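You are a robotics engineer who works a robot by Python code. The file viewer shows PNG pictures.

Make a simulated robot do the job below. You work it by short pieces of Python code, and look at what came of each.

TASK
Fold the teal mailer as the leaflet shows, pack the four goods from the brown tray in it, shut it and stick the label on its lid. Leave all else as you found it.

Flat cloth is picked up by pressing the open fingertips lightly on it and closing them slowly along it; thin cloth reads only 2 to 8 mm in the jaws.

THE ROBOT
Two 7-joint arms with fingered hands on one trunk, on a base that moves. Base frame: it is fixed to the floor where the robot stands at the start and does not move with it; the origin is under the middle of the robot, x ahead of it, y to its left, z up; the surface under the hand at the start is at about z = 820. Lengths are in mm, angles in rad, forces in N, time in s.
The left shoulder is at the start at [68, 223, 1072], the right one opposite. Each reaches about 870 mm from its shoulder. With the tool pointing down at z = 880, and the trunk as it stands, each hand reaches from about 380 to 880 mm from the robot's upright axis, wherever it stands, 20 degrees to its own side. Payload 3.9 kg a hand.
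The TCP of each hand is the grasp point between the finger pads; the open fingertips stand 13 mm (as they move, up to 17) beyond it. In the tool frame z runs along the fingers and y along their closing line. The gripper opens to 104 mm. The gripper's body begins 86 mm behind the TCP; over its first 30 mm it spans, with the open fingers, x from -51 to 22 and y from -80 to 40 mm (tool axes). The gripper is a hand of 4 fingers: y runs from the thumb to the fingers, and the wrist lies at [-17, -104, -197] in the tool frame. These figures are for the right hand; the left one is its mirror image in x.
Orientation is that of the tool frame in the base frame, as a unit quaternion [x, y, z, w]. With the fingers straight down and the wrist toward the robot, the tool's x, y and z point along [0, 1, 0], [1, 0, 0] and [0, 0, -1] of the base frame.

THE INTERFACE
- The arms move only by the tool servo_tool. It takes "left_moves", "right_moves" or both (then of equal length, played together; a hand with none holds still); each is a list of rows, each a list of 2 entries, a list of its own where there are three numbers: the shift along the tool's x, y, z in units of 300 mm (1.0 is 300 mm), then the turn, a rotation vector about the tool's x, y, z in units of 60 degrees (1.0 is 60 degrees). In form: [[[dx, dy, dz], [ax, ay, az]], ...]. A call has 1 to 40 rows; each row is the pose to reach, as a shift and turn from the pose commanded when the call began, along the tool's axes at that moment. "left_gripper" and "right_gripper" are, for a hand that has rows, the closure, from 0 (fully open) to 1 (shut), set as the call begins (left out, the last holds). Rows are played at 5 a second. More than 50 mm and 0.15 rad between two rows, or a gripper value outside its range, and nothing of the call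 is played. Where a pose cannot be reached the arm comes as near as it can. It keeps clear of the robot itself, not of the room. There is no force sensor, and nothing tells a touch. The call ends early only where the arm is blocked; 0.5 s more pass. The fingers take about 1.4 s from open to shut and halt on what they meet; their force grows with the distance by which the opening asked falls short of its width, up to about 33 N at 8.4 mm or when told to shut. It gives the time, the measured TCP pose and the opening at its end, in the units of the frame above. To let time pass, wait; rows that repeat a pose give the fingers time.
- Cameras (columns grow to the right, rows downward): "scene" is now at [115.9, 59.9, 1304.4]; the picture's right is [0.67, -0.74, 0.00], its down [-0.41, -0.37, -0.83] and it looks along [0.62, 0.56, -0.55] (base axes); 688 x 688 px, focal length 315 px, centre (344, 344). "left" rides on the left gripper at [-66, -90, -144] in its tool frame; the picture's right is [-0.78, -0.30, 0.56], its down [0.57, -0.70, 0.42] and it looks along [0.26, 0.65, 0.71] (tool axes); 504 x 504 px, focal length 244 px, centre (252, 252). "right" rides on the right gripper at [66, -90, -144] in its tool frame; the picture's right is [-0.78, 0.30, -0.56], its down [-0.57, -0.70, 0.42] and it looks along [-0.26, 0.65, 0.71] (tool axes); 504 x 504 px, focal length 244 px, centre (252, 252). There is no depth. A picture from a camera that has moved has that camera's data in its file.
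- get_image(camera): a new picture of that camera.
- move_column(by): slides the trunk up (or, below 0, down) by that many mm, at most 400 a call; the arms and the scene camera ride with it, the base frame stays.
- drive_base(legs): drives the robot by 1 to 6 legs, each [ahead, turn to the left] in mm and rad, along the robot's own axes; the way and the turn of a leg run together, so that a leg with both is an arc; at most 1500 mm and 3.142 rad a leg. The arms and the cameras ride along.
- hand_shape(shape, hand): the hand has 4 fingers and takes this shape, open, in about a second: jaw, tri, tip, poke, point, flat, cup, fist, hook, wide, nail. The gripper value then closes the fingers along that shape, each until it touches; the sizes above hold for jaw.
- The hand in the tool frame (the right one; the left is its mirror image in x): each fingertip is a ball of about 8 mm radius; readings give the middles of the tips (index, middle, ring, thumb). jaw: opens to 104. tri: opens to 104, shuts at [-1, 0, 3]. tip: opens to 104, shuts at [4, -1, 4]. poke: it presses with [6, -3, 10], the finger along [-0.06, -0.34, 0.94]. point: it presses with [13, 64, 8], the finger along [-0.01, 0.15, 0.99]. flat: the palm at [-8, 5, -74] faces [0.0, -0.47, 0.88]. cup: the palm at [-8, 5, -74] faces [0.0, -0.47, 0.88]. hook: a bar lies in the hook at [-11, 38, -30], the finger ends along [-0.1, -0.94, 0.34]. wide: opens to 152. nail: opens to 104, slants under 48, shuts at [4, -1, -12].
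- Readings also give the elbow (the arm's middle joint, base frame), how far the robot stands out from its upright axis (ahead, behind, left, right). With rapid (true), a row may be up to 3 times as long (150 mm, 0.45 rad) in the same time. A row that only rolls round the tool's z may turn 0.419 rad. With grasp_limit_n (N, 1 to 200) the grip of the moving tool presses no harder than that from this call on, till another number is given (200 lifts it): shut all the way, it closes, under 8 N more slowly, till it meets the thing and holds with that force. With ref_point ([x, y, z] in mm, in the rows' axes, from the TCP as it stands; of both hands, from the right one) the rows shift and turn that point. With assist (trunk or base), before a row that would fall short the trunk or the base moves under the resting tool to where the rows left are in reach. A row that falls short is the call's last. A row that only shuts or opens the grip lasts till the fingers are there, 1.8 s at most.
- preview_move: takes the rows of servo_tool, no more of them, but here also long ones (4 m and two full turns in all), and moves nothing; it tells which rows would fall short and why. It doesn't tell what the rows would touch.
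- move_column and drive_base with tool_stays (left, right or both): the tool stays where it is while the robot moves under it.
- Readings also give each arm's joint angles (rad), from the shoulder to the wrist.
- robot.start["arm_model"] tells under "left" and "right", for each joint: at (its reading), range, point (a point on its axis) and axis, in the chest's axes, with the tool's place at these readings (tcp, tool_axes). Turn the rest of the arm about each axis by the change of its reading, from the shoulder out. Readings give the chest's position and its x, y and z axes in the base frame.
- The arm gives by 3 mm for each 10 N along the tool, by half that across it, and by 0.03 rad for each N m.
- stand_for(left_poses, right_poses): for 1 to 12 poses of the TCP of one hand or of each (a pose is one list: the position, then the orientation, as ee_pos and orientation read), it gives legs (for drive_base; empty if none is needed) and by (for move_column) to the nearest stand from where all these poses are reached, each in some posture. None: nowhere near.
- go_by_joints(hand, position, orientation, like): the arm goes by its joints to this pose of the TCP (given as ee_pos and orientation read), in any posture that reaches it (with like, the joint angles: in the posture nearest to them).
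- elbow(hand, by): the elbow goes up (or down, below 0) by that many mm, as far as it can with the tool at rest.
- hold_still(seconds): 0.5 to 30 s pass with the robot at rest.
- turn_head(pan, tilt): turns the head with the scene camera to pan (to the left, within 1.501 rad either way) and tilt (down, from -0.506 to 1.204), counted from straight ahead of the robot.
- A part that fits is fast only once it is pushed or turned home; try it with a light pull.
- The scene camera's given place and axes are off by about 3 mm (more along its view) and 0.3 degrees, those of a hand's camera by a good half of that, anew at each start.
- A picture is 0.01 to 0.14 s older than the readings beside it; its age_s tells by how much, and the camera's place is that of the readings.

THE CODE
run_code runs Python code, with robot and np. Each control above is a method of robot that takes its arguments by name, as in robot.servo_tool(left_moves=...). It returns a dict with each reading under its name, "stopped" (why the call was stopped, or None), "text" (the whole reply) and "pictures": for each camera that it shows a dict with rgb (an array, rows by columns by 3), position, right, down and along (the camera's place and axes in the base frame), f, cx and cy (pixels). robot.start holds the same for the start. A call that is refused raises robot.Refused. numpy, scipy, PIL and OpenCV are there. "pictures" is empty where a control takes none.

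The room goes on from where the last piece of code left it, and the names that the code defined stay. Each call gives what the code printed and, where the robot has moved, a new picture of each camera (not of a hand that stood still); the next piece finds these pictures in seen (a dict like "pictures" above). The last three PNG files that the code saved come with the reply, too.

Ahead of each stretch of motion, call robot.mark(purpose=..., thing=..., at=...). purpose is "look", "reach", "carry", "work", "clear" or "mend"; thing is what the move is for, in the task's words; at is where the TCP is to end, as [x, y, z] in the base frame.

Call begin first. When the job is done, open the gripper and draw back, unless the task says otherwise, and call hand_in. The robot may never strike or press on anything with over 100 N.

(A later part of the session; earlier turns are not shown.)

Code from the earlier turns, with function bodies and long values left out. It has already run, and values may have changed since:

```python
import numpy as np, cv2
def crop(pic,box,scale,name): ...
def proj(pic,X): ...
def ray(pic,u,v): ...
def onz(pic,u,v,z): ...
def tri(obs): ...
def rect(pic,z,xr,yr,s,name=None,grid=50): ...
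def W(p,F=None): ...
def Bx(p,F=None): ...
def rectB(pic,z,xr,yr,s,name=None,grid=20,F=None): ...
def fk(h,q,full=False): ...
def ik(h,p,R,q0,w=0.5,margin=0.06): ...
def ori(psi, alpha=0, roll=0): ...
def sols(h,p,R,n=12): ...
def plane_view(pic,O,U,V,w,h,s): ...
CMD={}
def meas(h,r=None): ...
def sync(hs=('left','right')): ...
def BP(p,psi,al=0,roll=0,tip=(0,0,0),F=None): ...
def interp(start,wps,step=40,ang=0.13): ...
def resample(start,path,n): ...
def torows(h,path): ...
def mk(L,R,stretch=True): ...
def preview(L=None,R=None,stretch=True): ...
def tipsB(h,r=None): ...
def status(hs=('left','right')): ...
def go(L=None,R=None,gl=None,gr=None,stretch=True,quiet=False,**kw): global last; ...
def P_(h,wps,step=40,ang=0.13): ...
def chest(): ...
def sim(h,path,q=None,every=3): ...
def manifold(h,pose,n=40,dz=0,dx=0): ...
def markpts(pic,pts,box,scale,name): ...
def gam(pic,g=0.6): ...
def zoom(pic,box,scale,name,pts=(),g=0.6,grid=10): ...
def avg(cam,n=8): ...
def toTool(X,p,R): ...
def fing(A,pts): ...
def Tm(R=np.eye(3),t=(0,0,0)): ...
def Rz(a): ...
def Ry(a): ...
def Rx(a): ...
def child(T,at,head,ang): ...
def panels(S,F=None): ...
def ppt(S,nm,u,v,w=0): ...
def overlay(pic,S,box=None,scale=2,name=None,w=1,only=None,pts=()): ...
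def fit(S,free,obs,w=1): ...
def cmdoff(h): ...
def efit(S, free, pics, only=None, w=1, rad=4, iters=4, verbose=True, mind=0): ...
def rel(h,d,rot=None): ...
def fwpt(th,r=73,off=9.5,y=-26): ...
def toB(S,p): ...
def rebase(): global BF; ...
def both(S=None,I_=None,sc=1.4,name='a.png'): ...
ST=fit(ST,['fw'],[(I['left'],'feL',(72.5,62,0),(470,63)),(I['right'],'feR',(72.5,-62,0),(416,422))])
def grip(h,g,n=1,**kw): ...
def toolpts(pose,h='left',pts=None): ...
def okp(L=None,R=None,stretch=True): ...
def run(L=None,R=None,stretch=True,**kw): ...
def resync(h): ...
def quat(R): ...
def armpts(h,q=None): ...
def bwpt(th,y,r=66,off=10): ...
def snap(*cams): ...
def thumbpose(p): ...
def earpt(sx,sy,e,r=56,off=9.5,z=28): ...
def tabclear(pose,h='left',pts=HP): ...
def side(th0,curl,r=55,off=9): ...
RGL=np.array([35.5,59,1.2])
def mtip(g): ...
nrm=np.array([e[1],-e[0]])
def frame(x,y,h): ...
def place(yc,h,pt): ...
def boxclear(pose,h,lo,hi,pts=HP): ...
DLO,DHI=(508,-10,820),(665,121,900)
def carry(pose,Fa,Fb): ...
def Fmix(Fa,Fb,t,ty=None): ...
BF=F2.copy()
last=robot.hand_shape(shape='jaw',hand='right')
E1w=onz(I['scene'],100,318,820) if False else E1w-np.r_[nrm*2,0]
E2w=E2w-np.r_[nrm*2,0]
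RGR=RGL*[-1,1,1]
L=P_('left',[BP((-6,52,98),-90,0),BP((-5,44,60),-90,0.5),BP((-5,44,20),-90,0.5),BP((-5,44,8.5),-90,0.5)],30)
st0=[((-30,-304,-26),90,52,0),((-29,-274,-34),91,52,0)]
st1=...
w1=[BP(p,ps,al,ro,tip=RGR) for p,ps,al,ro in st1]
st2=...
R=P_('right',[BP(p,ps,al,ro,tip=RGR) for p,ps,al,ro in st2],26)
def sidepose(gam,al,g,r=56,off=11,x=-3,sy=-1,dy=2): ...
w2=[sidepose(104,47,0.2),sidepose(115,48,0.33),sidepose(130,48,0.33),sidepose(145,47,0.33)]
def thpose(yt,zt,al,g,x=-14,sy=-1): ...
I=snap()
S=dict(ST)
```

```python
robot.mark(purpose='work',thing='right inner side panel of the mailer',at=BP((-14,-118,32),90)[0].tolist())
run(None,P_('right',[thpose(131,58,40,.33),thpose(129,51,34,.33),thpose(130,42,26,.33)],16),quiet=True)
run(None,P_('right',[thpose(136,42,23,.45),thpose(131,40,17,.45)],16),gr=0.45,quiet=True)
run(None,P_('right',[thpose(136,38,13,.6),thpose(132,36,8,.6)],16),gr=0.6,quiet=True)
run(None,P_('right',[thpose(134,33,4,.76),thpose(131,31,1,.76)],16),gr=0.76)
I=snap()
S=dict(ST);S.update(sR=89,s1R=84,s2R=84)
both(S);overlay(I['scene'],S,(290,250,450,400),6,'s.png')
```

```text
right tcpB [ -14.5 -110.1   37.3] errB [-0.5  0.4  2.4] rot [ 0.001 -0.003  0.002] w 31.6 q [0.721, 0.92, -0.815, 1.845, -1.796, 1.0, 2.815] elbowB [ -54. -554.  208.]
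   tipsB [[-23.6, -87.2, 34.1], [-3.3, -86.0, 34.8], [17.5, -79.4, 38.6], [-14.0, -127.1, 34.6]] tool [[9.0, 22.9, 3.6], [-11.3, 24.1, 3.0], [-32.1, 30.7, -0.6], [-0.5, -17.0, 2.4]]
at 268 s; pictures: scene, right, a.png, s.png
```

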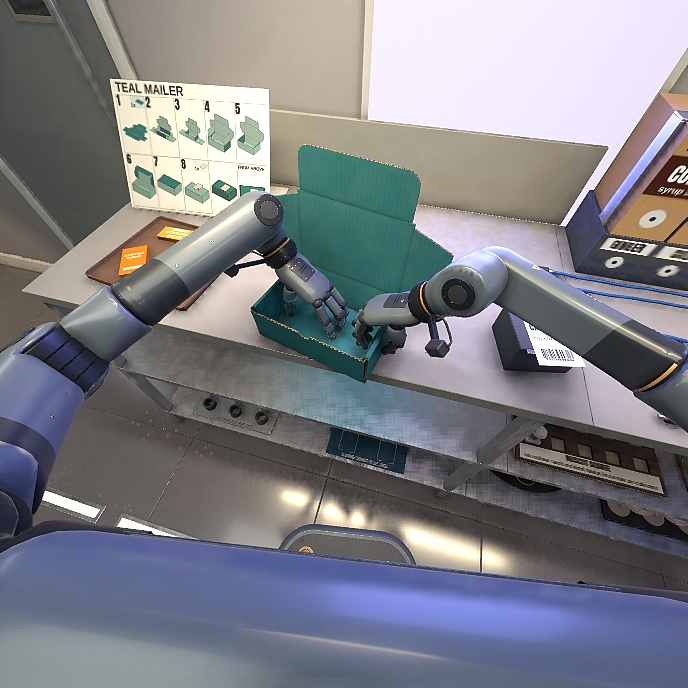

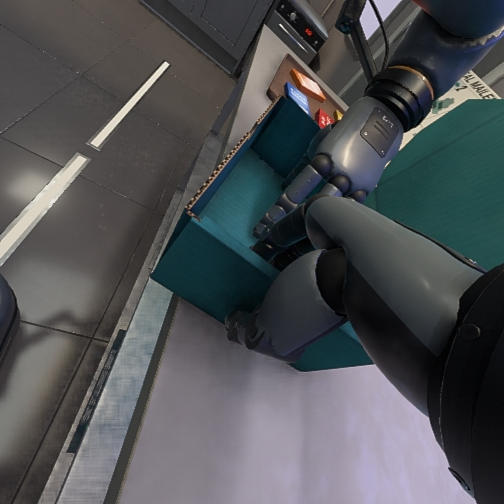

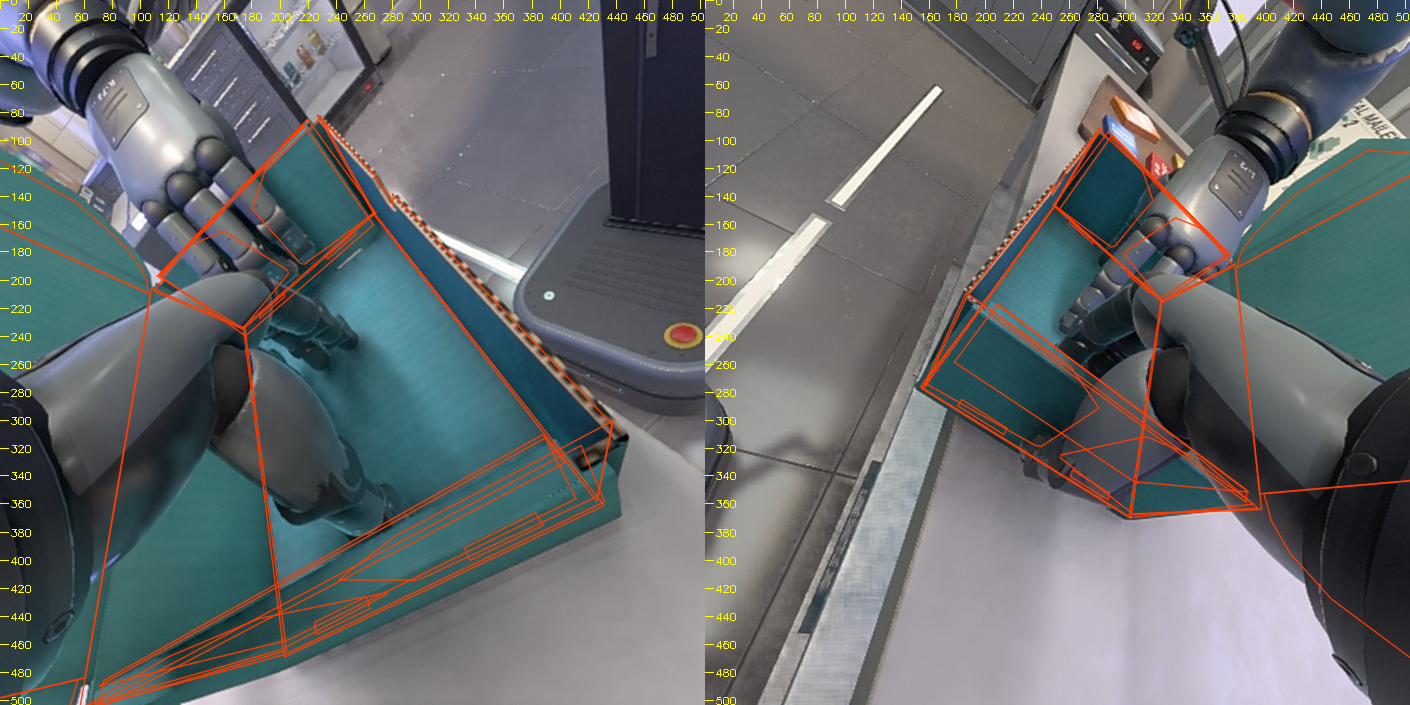

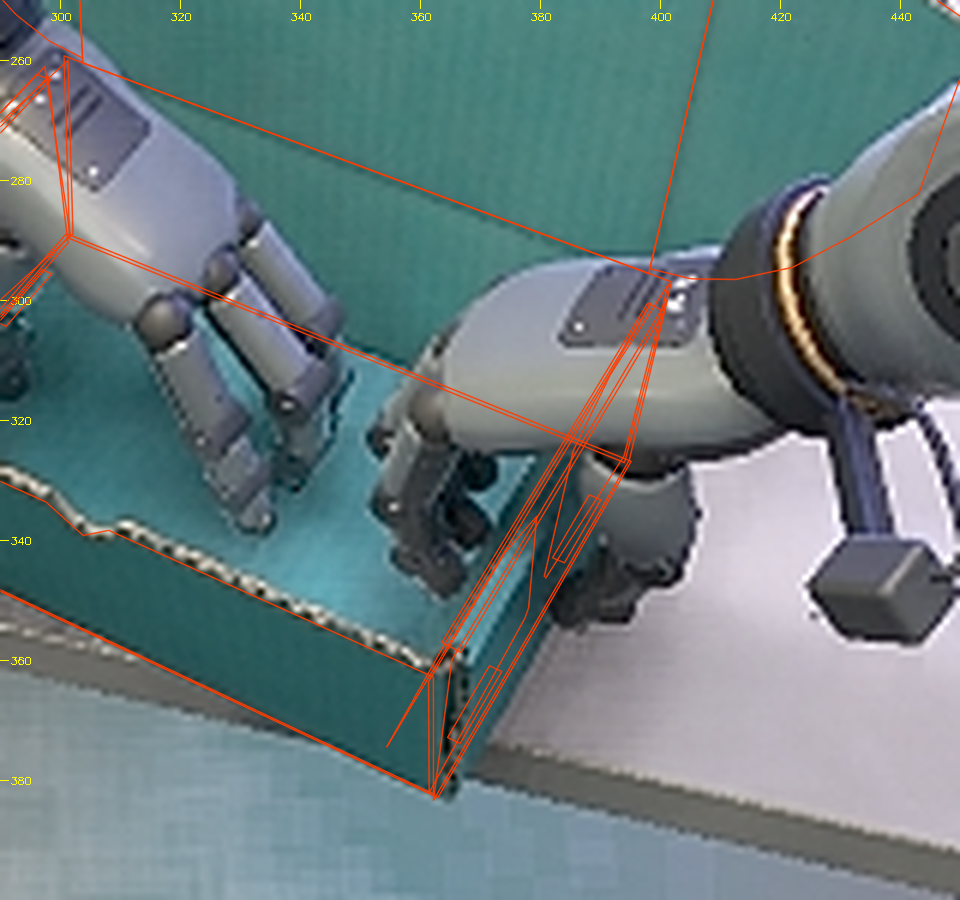

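```python
R=[BP((-14,-116.5,32),90,0),BP((-14,-117.5,31),90,0),BP((-14,-117.5,31),90,0),BP((-14,-117.5,31),90,0)]
go(None,R,gr=1.0)
I=snap()
zoom(I['left'],(130,60,330,260),4.5,'z.png',g=0.55);zoom(I['scene'],(330,280,420,390),8,'s.png',g=0.55)
status()
```

```text
right tcpB [ -14.2 -113.7   35.4] errB [-0.2  3.8  4.4] rot [ 0.014 -0.002  0.004] w 24.7 q [0.714, 0.93, -0.813, 1.85, -1.791, 0.998, 2.812] elbowB [ -57. -559.  208.]
   tipsB [[-23.0, -91.4, 31.4], [-3.8, -91.6, 32.3], [16.5, -91.8, 35.6], [-14.0, -126.8, 34.4]] tool [[8.7, 22.3, 4.3], [-10.5, 22.0, 3.4], [-30.8, 21.8, 0.2], [-0.1, -13.1, 0.8]]
left tcpB [-4.5 43.4 14.1] errB [ 0.5 -0.6  5.6] rot [-0.01  -0.011 -0.002] w 87.0 q [0.775, 0.75, -0.665, 1.592, 1.679, -1.522, -1.21] elbowB [-339.  187.  194.]
   tipsB [[-16.4, -11.1, 10.9], [6.0, -13.4, 11.5], [29.0, -13.4, 16.0], [-5.3, 94.9, 11.6]] tool [[-11.8, 54.5, 4.1], [10.6, 56.8, 3.8], [33.6, 56.8, -0.5], [-1.0, -51.5, 1.5]]
right tcpB [ -14.2 -113.7   35.4] errB [-0.2  3.8  4.4] rot [ 0.014 -0.002  0.004] w 24.7 q [0.714, 0.93, -0.813, 1.85, -1.791, 0.998, 2.812] elbowB [ -57. -559.  208.]
   tipsB [[-23.0, -91.4, 31.4], [-3.8, -91.6, 32.3], [16.5, -91.8, 35.6], [-14.0, -126.8, 34.4]] tool [[8.7, 22.3, 4.3], [-10.5, 22.0, 3.4], [-30.8, 21.8, 0.2], [-0.1, -13.1, 0.8]]
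at 270 s; pictures: scene, right, z.png, s.png
```

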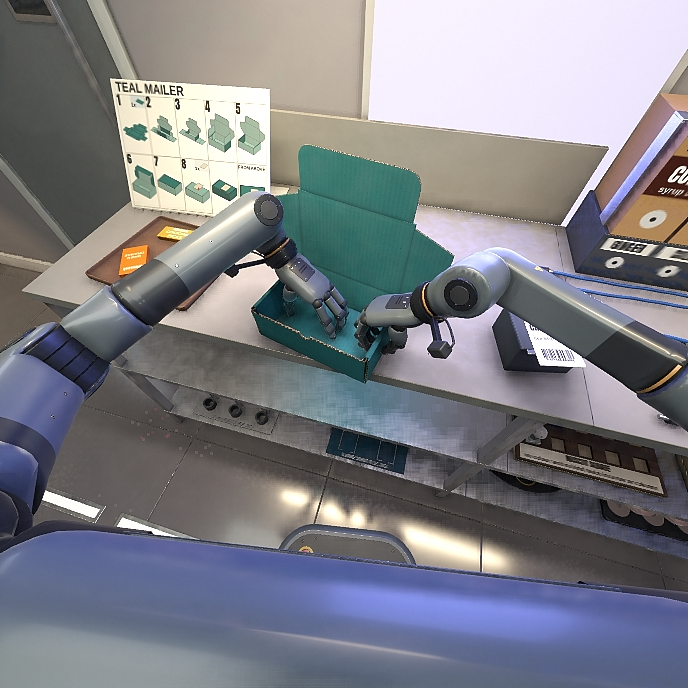

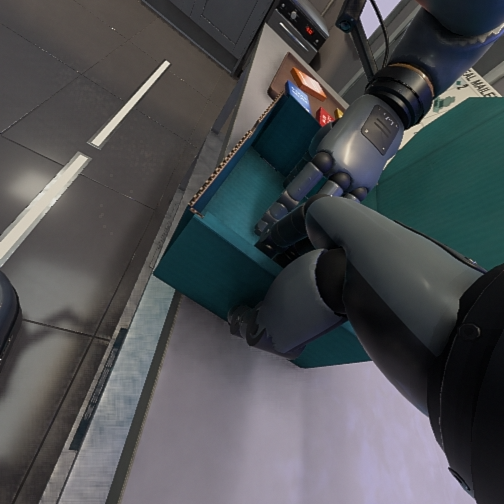

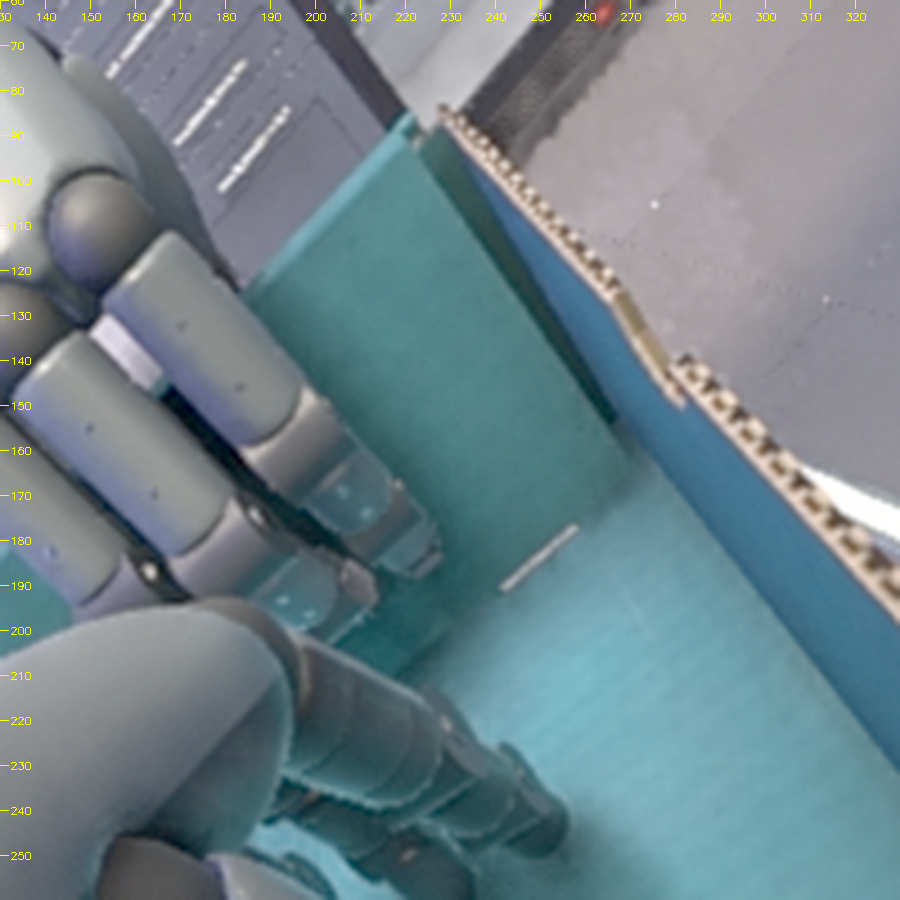

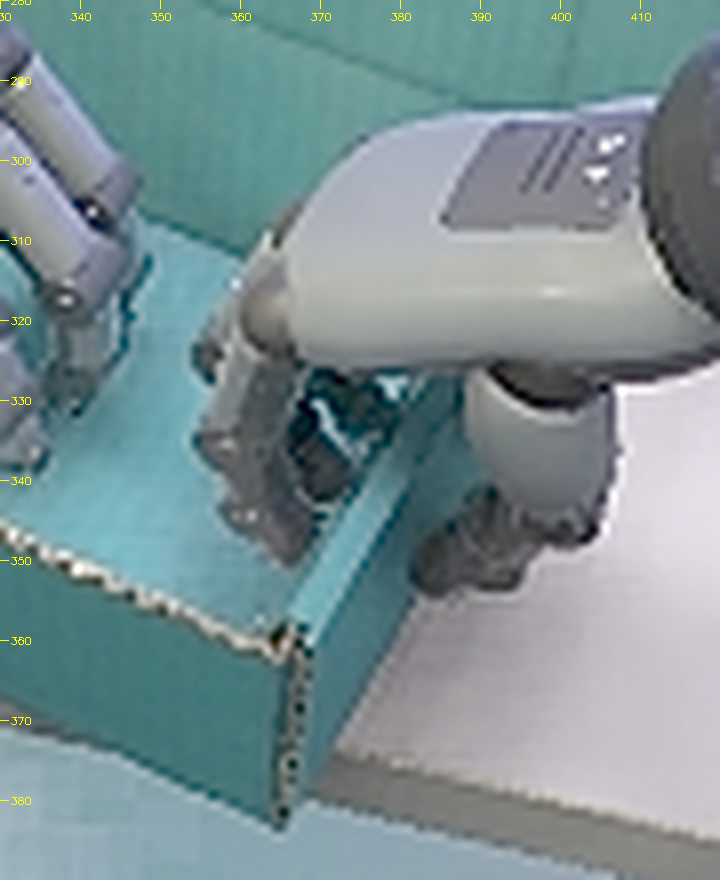

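```python
R=[BP((-14,-117.5,36),90,0),BP((-14,-118,39),90,0),BP((-14,-118,39),90,0),BP((-14,-118,39),90,0)]
go(None,R)
I=snap()
zoom(I['left'],(130,60,330,260),4.5,'z.png',g=0.55)
status(['left'])
```

```text
right tcpB [ -14.  -116.7   36.1] errB [ 0.   1.3 -2.9] rot [0.002 0.    0.006] w 11.9 q [0.719, 0.935, -0.813, 1.852, -1.787, 1.018, 2.815] elbowB [ -55. -558.  210.]
   tipsB [[-22.0, -103.4, 32.6], [-2.8, -102.6, 34.3], [17.2, -102.4, 36.6], [-14.5, -123.7, 36.2]] tool [[7.9, 13.3, 3.5], [-11.3, 14.0, 1.8], [-31.3, 14.1, -0.5], [0.6, -7.0, -0.1]]
left tcpB [-4.5 41.1 14.1] errB [ 0.5 -2.9  5.6] rot [-0.01  -0.011 -0.002] w 88.8 q [0.775, 0.752, -0.663, 1.593, 1.681, -1.522, -1.208] elbowB [-337.  188.  192.]
   tipsB [[-16.3, -13.4, 10.9], [6.4, -15.7, 12.7], [29.0, -15.7, 16.0], [-5.0, 93.1, 10.5]] tool [[-11.8, 54.5, 4.1], [11.0, 56.8, 2.6], [33.6, 56.8, -0.5], [-0.7, -52.0, 2.6]]
at 273 s; pictures: scene, right, z.png
```

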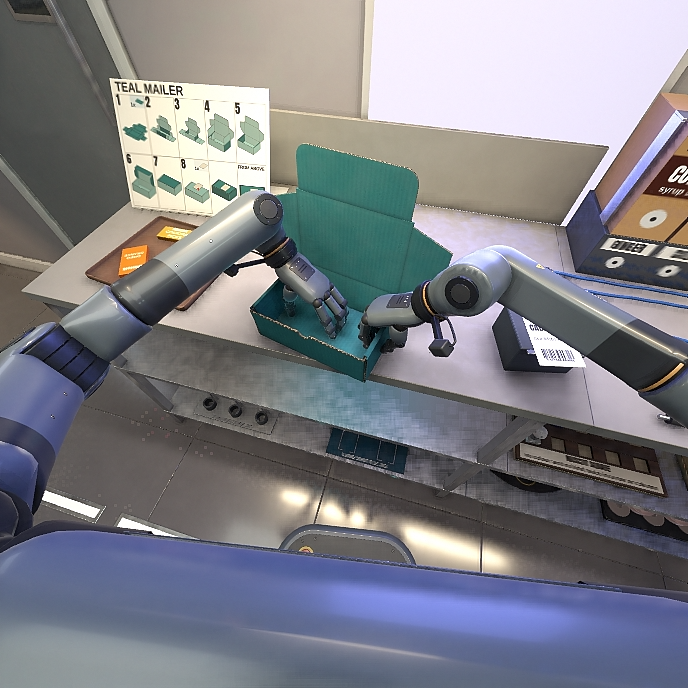

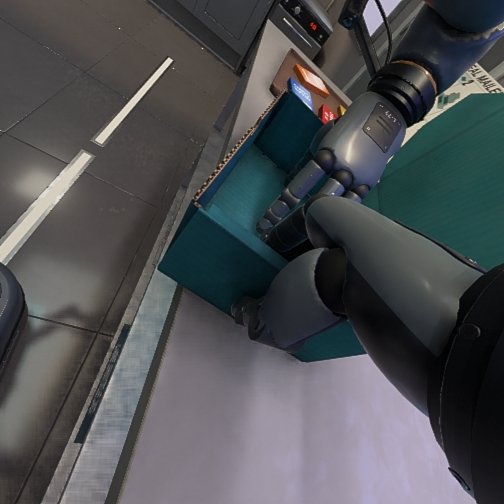

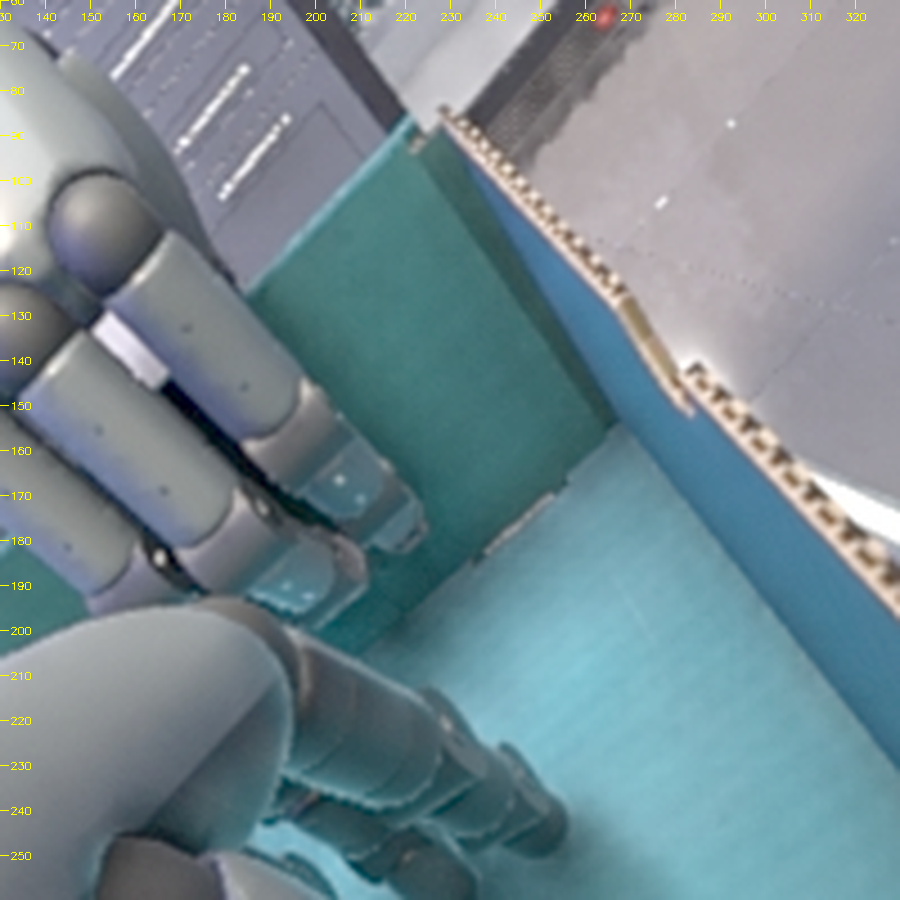

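```python
ST.update(sR=90,s1R=90,s2R=90,feR=90,beR=90,fw=86,bw=84)
robot.mark(purpose='work',thing='right inner side panel of the mailer',at=BP((-14,-117,33),90)[0].tolist())
go(None,[BP((-14,-116.5,32.5),90,0)]*2+[BP((-14,-116,36),90,0)],quiet=False)
F3=frame(603,462,-4.6)
pR=CMD['right']
R=[pR]*3+[carry(pR,BF,Fmix(BF,F3,t)) for t in (.08,.25,.5,.75,.92,1.02,1.05)]
L=P_('left',[BP((-5,43,60),-90,0),BP((-6,48,108),-90,0),BP((-60,130,135),-75,0),BP((-130,230,150),-50,0)],36)
print(len(L),len(R));sim('left',L);sim('right',R)
robot.mark(purpose='carry',thing='teal mailer, back onto the table',at=R[-1][0].tolist())
run(L,R,stretch=False)
BF=F3.copy()
I=snap()
S=efit(ST,['x','y','th'],[I['scene'],I['right']],only=['dL','dR','tuck','base','fw'],rad=7)
both(S);overlay(I['scene'],S,(60,120,500,420),2.5,'s.png')
```

```text
right tcpB [ -11.5 -117.3   34.1] errB [ 2.5 -1.3 -1.9] rot [0.002 0.    0.004] w 10.8 q [0.719, 0.929, -0.815, 1.847, -1.791, 1.014, 2.815] elbowB [ -55. -556.  210.]
   tipsB [[-19.6, -105.6, 31.3], [-0.6, -103.8, 32.6], [20.3, -104.3, 34.8], [-11.8, -124.2, 33.1]] tool [[8.1, 11.8, 2.8], [-10.9, 13.5, 1.5], [-31.8, 12.9, -0.7], [0.4, -6.9, 1.0]]
11 10
0 e 0.0 [ 0.8   0.77 -0.65  1.61  1.7  -1.55 -1.17] elb [-338.  190.  202.] wr [ 12. 149. 230.]
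3 e 0.0 [ 0.88  0.82 -0.58  1.66  1.78 -1.64 -1.07] elb [-331.  200.  230.] wr [ 11. 152. 305.]
6 e 0.0 [ 0.69  1.08 -0.38  1.81  1.87 -1.59 -0.96] elb [-413.  235.  245.] wr [-71. 235. 332.]
9 e 0.0 [ 0.4   1.31 -0.13  1.89  1.93 -1.46 -0.85] elb [-497.  246.  269.] wr [-157.  301.  343.]
10 e 0.0 [ 0.28  1.36 -0.03  1.89  1.94 -1.42 -0.82] elb [-521.  244.  278.] wr [-184.  321.  347.]
0 e 0.0 [ 0.72  0.93 -0.82  1.85 -1.8   1.02  2.83] elb [ -55. -557.  210.] wr [   3. -220.  233.]
3 e 0.0 [ 0.73  0.92 -0.82  1.83 -1.78  1.02  2.79] elb [ -54. -556.  210.] wr [   9. -220.  233.]
6 e 0.0 [ 0.77  0.86 -0.81  1.64 -1.63  1.09  2.48] elb [ -48. -535.  206.] wr [  59. -211.  233.]
9 e 0.0 [ 0.79  0.82 -0.8   1.55 -1.58  1.13  2.35] elb [ -44. -523.  205.] wr [  81. -205.  233.]
left tcpB [-128.3  229.9  149.2] errB [ 1.7 -0.1 -0.8] rot [ 0.005 -0.004 -0.004] w 94.7 q [0.276, 1.368, -0.024, 1.902, 1.941, -1.412, -0.819] elbowB [-524.  245.  279.]
   tipsB [[-102.0, 179.1, 145.2], [-83.5, 193.9, 145.3], [-66.1, 207.7, 149.9], [-164.2, 272.8, 147.2]] tool [[-12.3, 55.8, 3.9], [11.4, 56.3, 3.9], [33.6, 56.8, -0.5], [-0.2, -56.0, 2.0]]
right tcpB [  39.6 -106.3   35.8] errB [ 0.5  1.9 -0.2] rot [0.001 0.004 0.003] w 10.7 q [0.792, 0.824, -0.81, 1.546, -1.567, 1.124, 2.339] elbowB [ -43. -524.  207.]
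   tipsB [[28.6, -96.2, 33.2], [46.6, -91.6, 33.7], [66.9, -87.4, 36.9], [40.9, -113.0, 34.8]] tool [[8.2, 12.4, 2.7], [-10.4, 12.5, 2.1], [-31.1, 11.6, -1.2], [0.4, -6.9, 1.0]]
{'x': 5.3, 'y': 1.4, 'th': -2.0} n 169 med 0.82
at 278 s; pictures: scene, right, left, a.png, s.png
```

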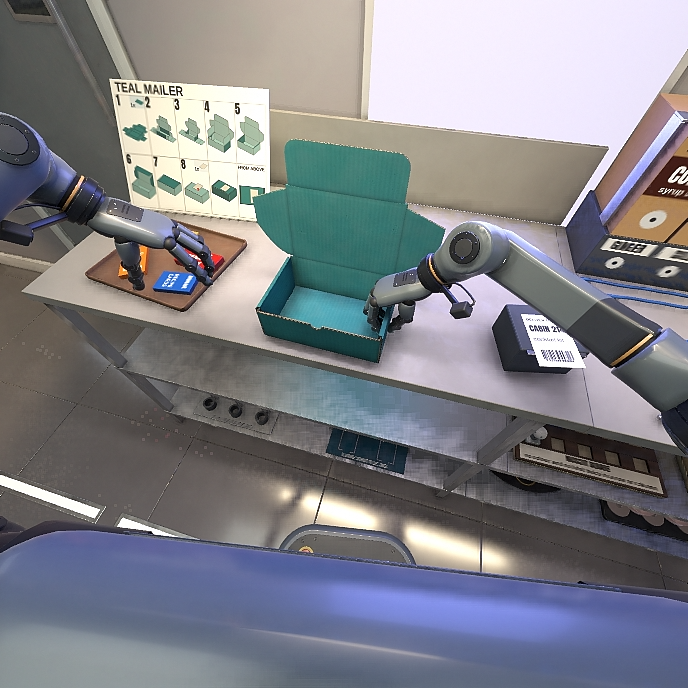

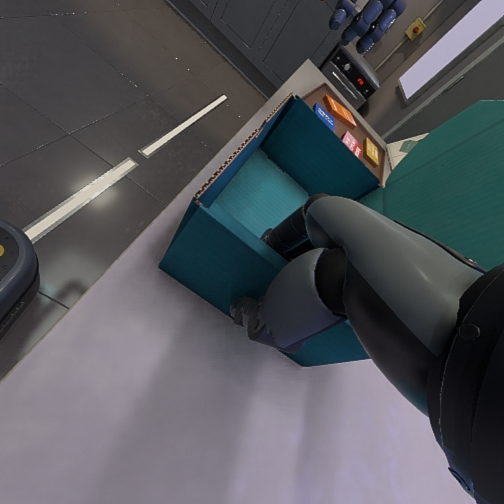

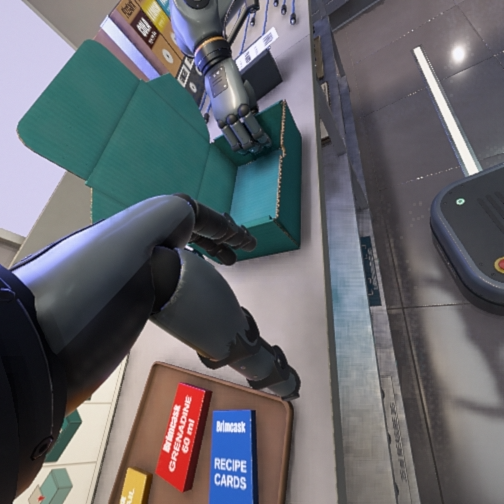

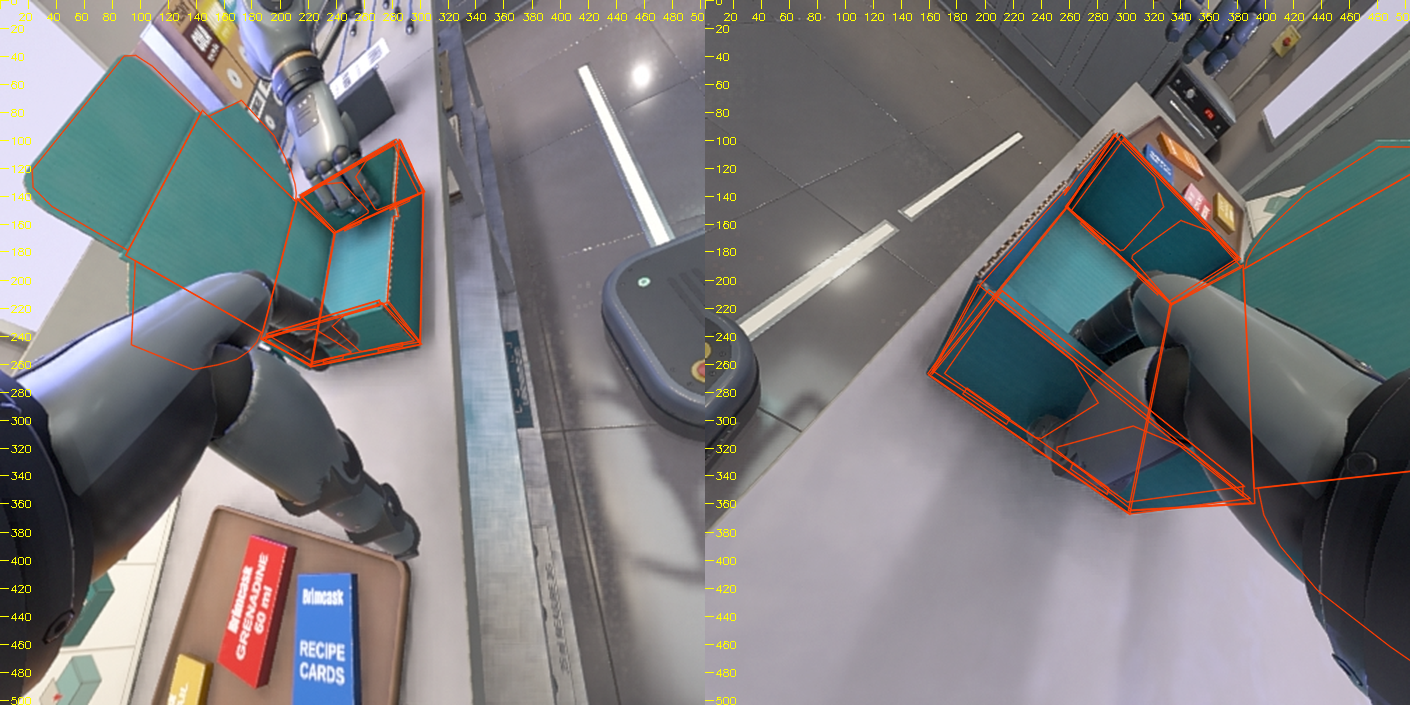

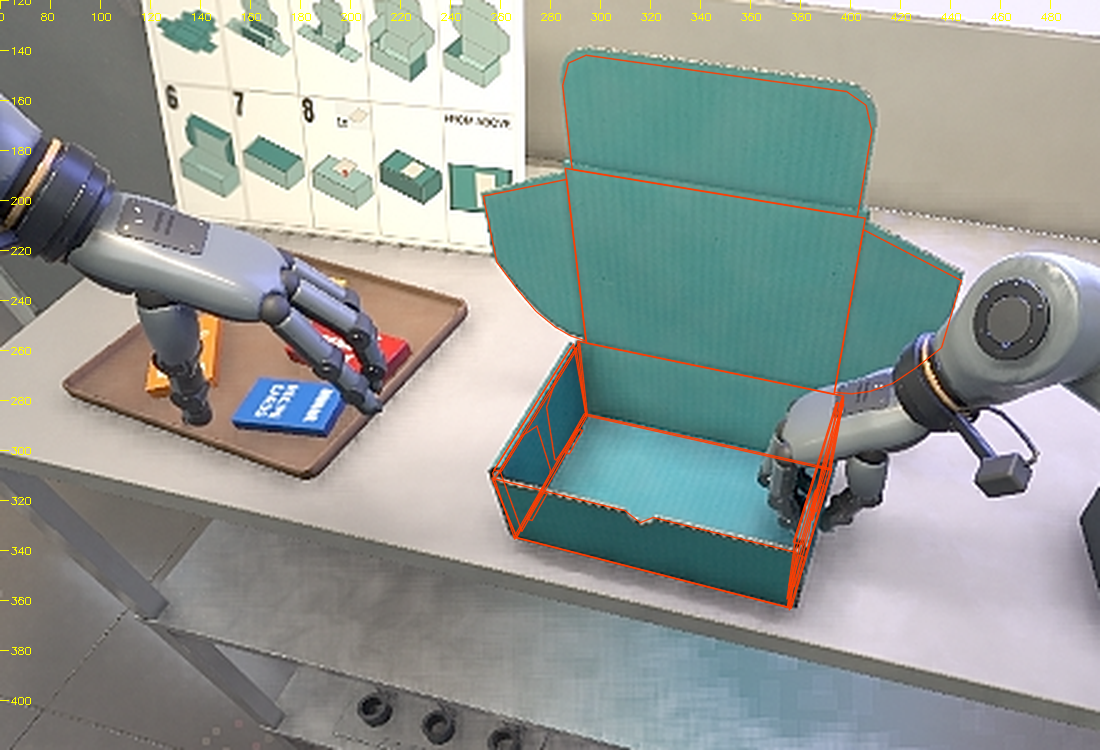

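```python
ST.update(S);rebase()
old=dict(I['scene']);old['position']=I['scene']['position']+np.array([76.6,3.5,0])
G={'blue':[(149.2,294.2),(187.7,295.8),(179.6,316.2),(138.1,314.6)],'red':[(177.7,266.9),(213.1,275.4),(200.8,290.8),(161.9,280.8)],'orange':[(108.5,266.2),(133.1,265),(129.6,297.3),(101.5,299.2)],'yellow':[(153.3,243.8),(188.5,251),(179.8,262),(144,254.3)]}
def rectinfo(P):
    P=np.array(P)[:,:2];a=(P[1]-P[0]+P[2]-P[3])/2;b=(P[3]-P[0]+P[2]-P[1])/2
    if np.linalg.norm(a)<np.linalg.norm(b): a,b=b,a
    return P.mean(0).round(1),round(np.linalg.norm(a),1),round(np.linalg.norm(b),1),round((np.degrees(np.arctan2(b[1],b[0]))+90)%180-90,1)
for k,v in G.items(): print(k,rectinfo([onz(old,*uv,843) for uv in v]))
zoom(I['left'],(100,340,320,504),5,'z.png',g=0.8)
zoom(I['scene'],(80,210,260,320),6,'z2.png',g=0.8)
zoom(I['scene'],(105,75,275,225),7,'z3.png',g=0.9)
print(BF[:2,3],np.degrees(np.arctan2(BF[1,0],BF[0,0])),last['text'][-400:])
```

```text
blue (array([644.8, 827.2]), np.float64(88.1), np.float64(59.5), np.float64(9.7))
red (array([732.2, 813.8]), np.float64(99.8), np.float64(52.4), np.float64(-10.2))
orange (array([693.6, 967.5]), np.float64(112.4), np.float64(58.5), np.float64(-74.5))
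yellow (array([807.9, 910.7]), np.float64(101.9), np.float64(42.4), np.float64(-1.4))
[608.43705212 462.92060055] -6.572749708348089 nts allow a turn about the tool's z of: [2.443, -3.316]
right joints allow a turn about the tool's z of: [0.873, -5.585]
trunk travel left (down, up): [-597.0, 343.0]
robot x, y, heading: [57.5, 346.4, 0.086]
stands out: [612.0, 243.0, 573.0, 470.0]
chest position: [59.5, 345.0, 1144.7]
chest axes: [[0.9963, 0.086, -0.0003], [-0.086, 0.9963, 0.0], [0.0003, 0.0, 1.0]]
head pan, tilt: [0.098, 0.949]
at 278 s; pictures: z.png, z2.png, z3.png
```

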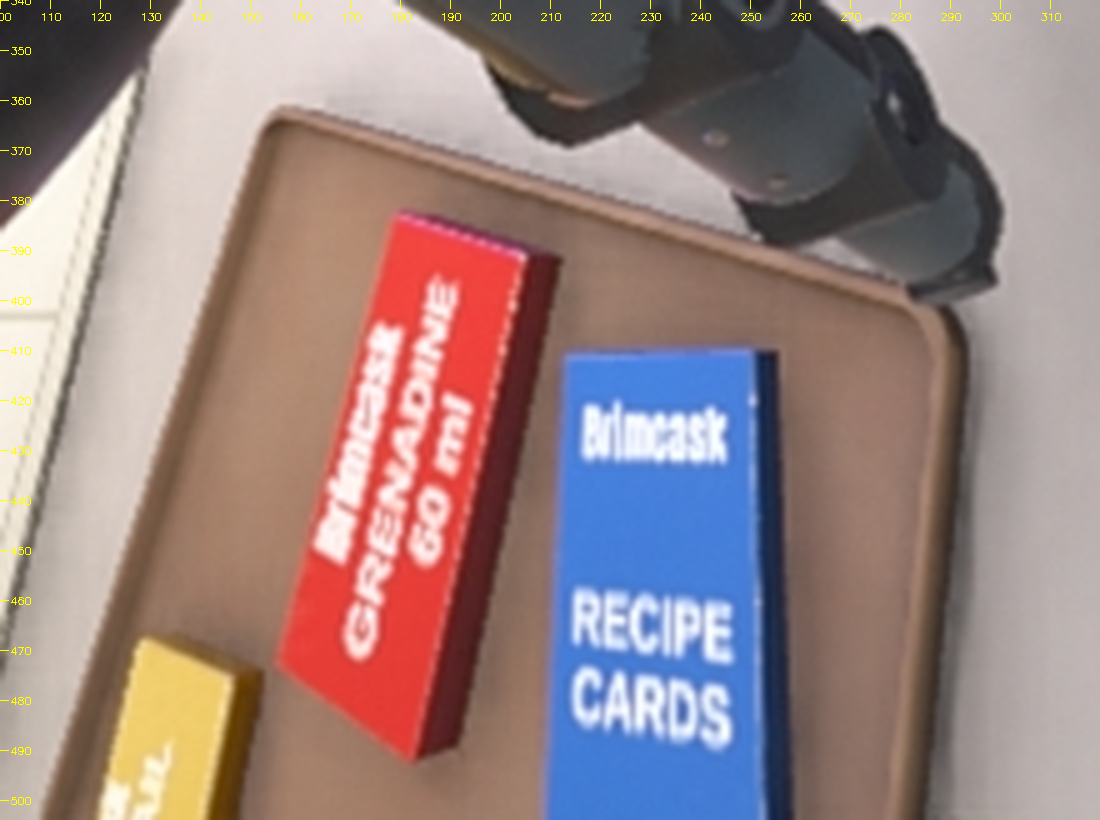

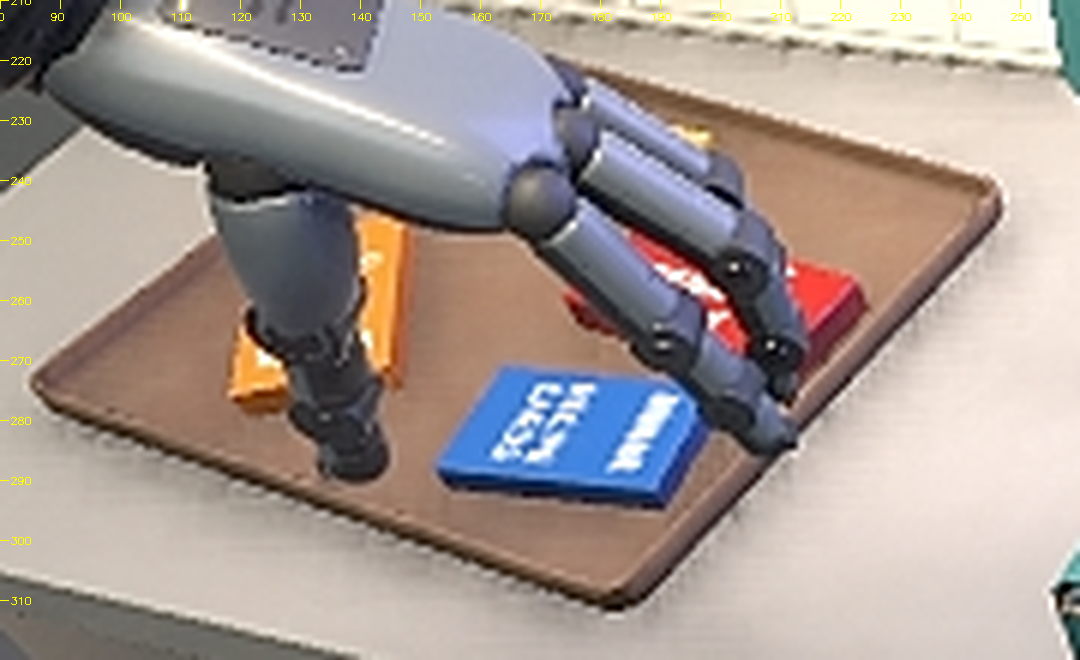

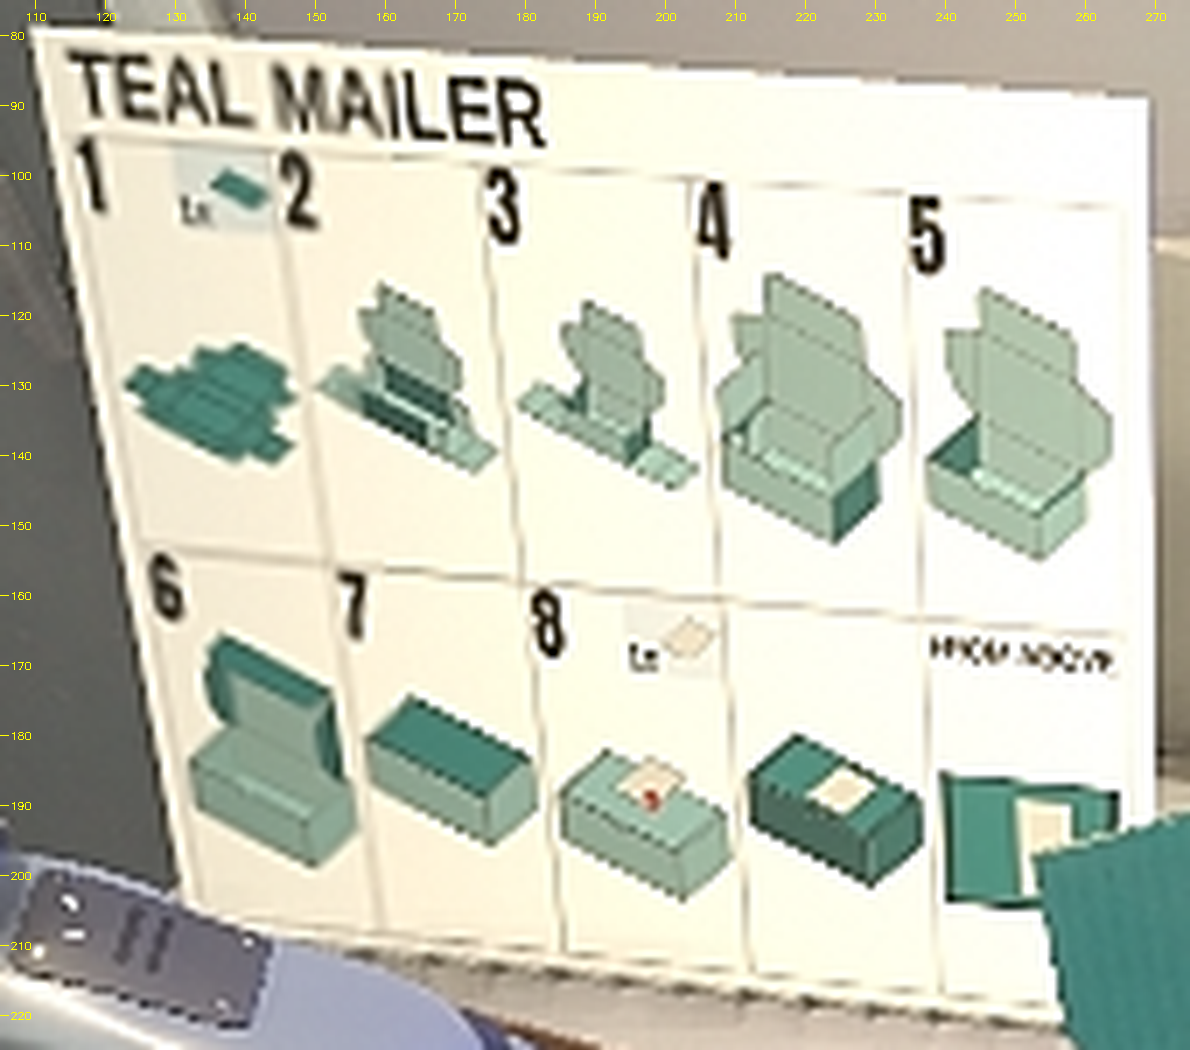

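```python
resync('right')
def RF():
    x,y,h=last['robot x, y, heading'];return frame(x,y,np.degrees(h))
pR=CMD['right']
tgt=BP((440,-215,215),85,0,F=RF())
R=[pR]*3+P_('right',[rel('right',(0,0,30)),rel('right',(-5,-3,80)),tgt],36)
q=sim('right',R)
trav=BP((400,-150,190),75,0,F=RF())
for mg,q,el in sorted(manifold('right',trav,30),key=lambda t:-t[0])[:12]: print(round(mg,2),q.round(2),el.round())
robot.mark(purpose='clear',thing='teal mailer',at=R[-1][0].tolist())
run(None,R,gr=0.08)
I=snap()
both();zoom(I['scene'],(240,240,420,380),6,'s.png')
```

```text
0 e 0.0 [ 0.79  0.83 -0.81  1.55 -1.57  1.13  2.34] elb [-174. -507.  207.] wr [  11. -221.  232.]
3 e 0.0 [ 0.83  0.85 -0.79  1.58 -1.54  1.17  2.38] elb [-169. -509.  219.] wr [  11. -221.  262.]
6 e 0.0 [ 0.85  0.97 -0.69  1.7  -1.45  1.27  2.42] elb [-175. -537.  247.] wr [  -0. -254.  329.]
9 e 0.0 [ 0.69  1.23 -0.47  1.83 -1.25  1.37  2.31] elb [-222. -599.  276.] wr [ -19. -344.  378.]
11 e 0.0 [ 0.52  1.39 -0.27  1.86 -1.1   1.44  2.2 ] elb [-262. -631.  299.] wr [ -31. -404.  412.]
0.34 [-0.34  2.22  0.24  2.18 -0.44  0.71  1.99] [-318. -599.  492.]
0.33 [ 0.39  0.89  0.    2.11 -1.59  1.67  2.63] [-252. -571.  171.]
0.33 [ 0.92  1.74 -0.88  2.19 -0.96  0.94  2.39] [-289. -639.  395.]
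0.31 [ 1.18  1.77 -1.17  2.2  -0.92  0.9   2.35] [-292. -636.  411.]
0.31 [ 1.18  1.77 -1.18  2.2  -0.92  0.9   2.34] [-292. -636.  411.]
0.3 [ 1.67  1.79 -1.71  2.22 -0.88  0.85  2.29] [-295. -632.  432.]
0.3 [ 1.85  1.79 -1.91  2.22 -0.86  0.83  2.27] [-296. -630.  439.]
0.27 [-0.24  2.3   0.12  2.21 -0.32  0.68  1.89] [-323. -587.  510.]
0.13 [ 0.39  0.65  0.1   2.12 -1.74  1.88  2.61] [-249. -521.  129.]
0.13 [-0.15  2.44 -0.02  2.26 -0.07  0.64  1.69] [-333. -560.  540.]
0.03 [ 0.4   1.47 -0.1   2.48  1.9  -1.17 -0.25] [-284. -644.  313.]
0.03 [ 0.39  1.45 -0.09  2.48  1.89 -1.18 -0.24] [-283. -643.  309.]
right tcpB [ -61.2 -301.8  214.3] errB [-1.2 -0.  -0.7] rot [-0.008 -0.001 -0.001] w 93.4 q [0.536, 1.433, -0.312, 1.874, -1.068, 1.41, 2.187] elbowB [-263. -634.  311.]
   tipsB [[-79.1, -248.3, 209.2], [-56.5, -246.2, 210.1], [-34.0, -242.3, 213.4], [-55.0, -357.5, 212.7]] tool [[11.8, 55.2, 4.7], [-10.9, 54.8, 3.8], [-33.7, 56.1, 0.5], [0.1, -56.0, 2.0]]
at 282 s; pictures: scene, right, a.png, s.png
```

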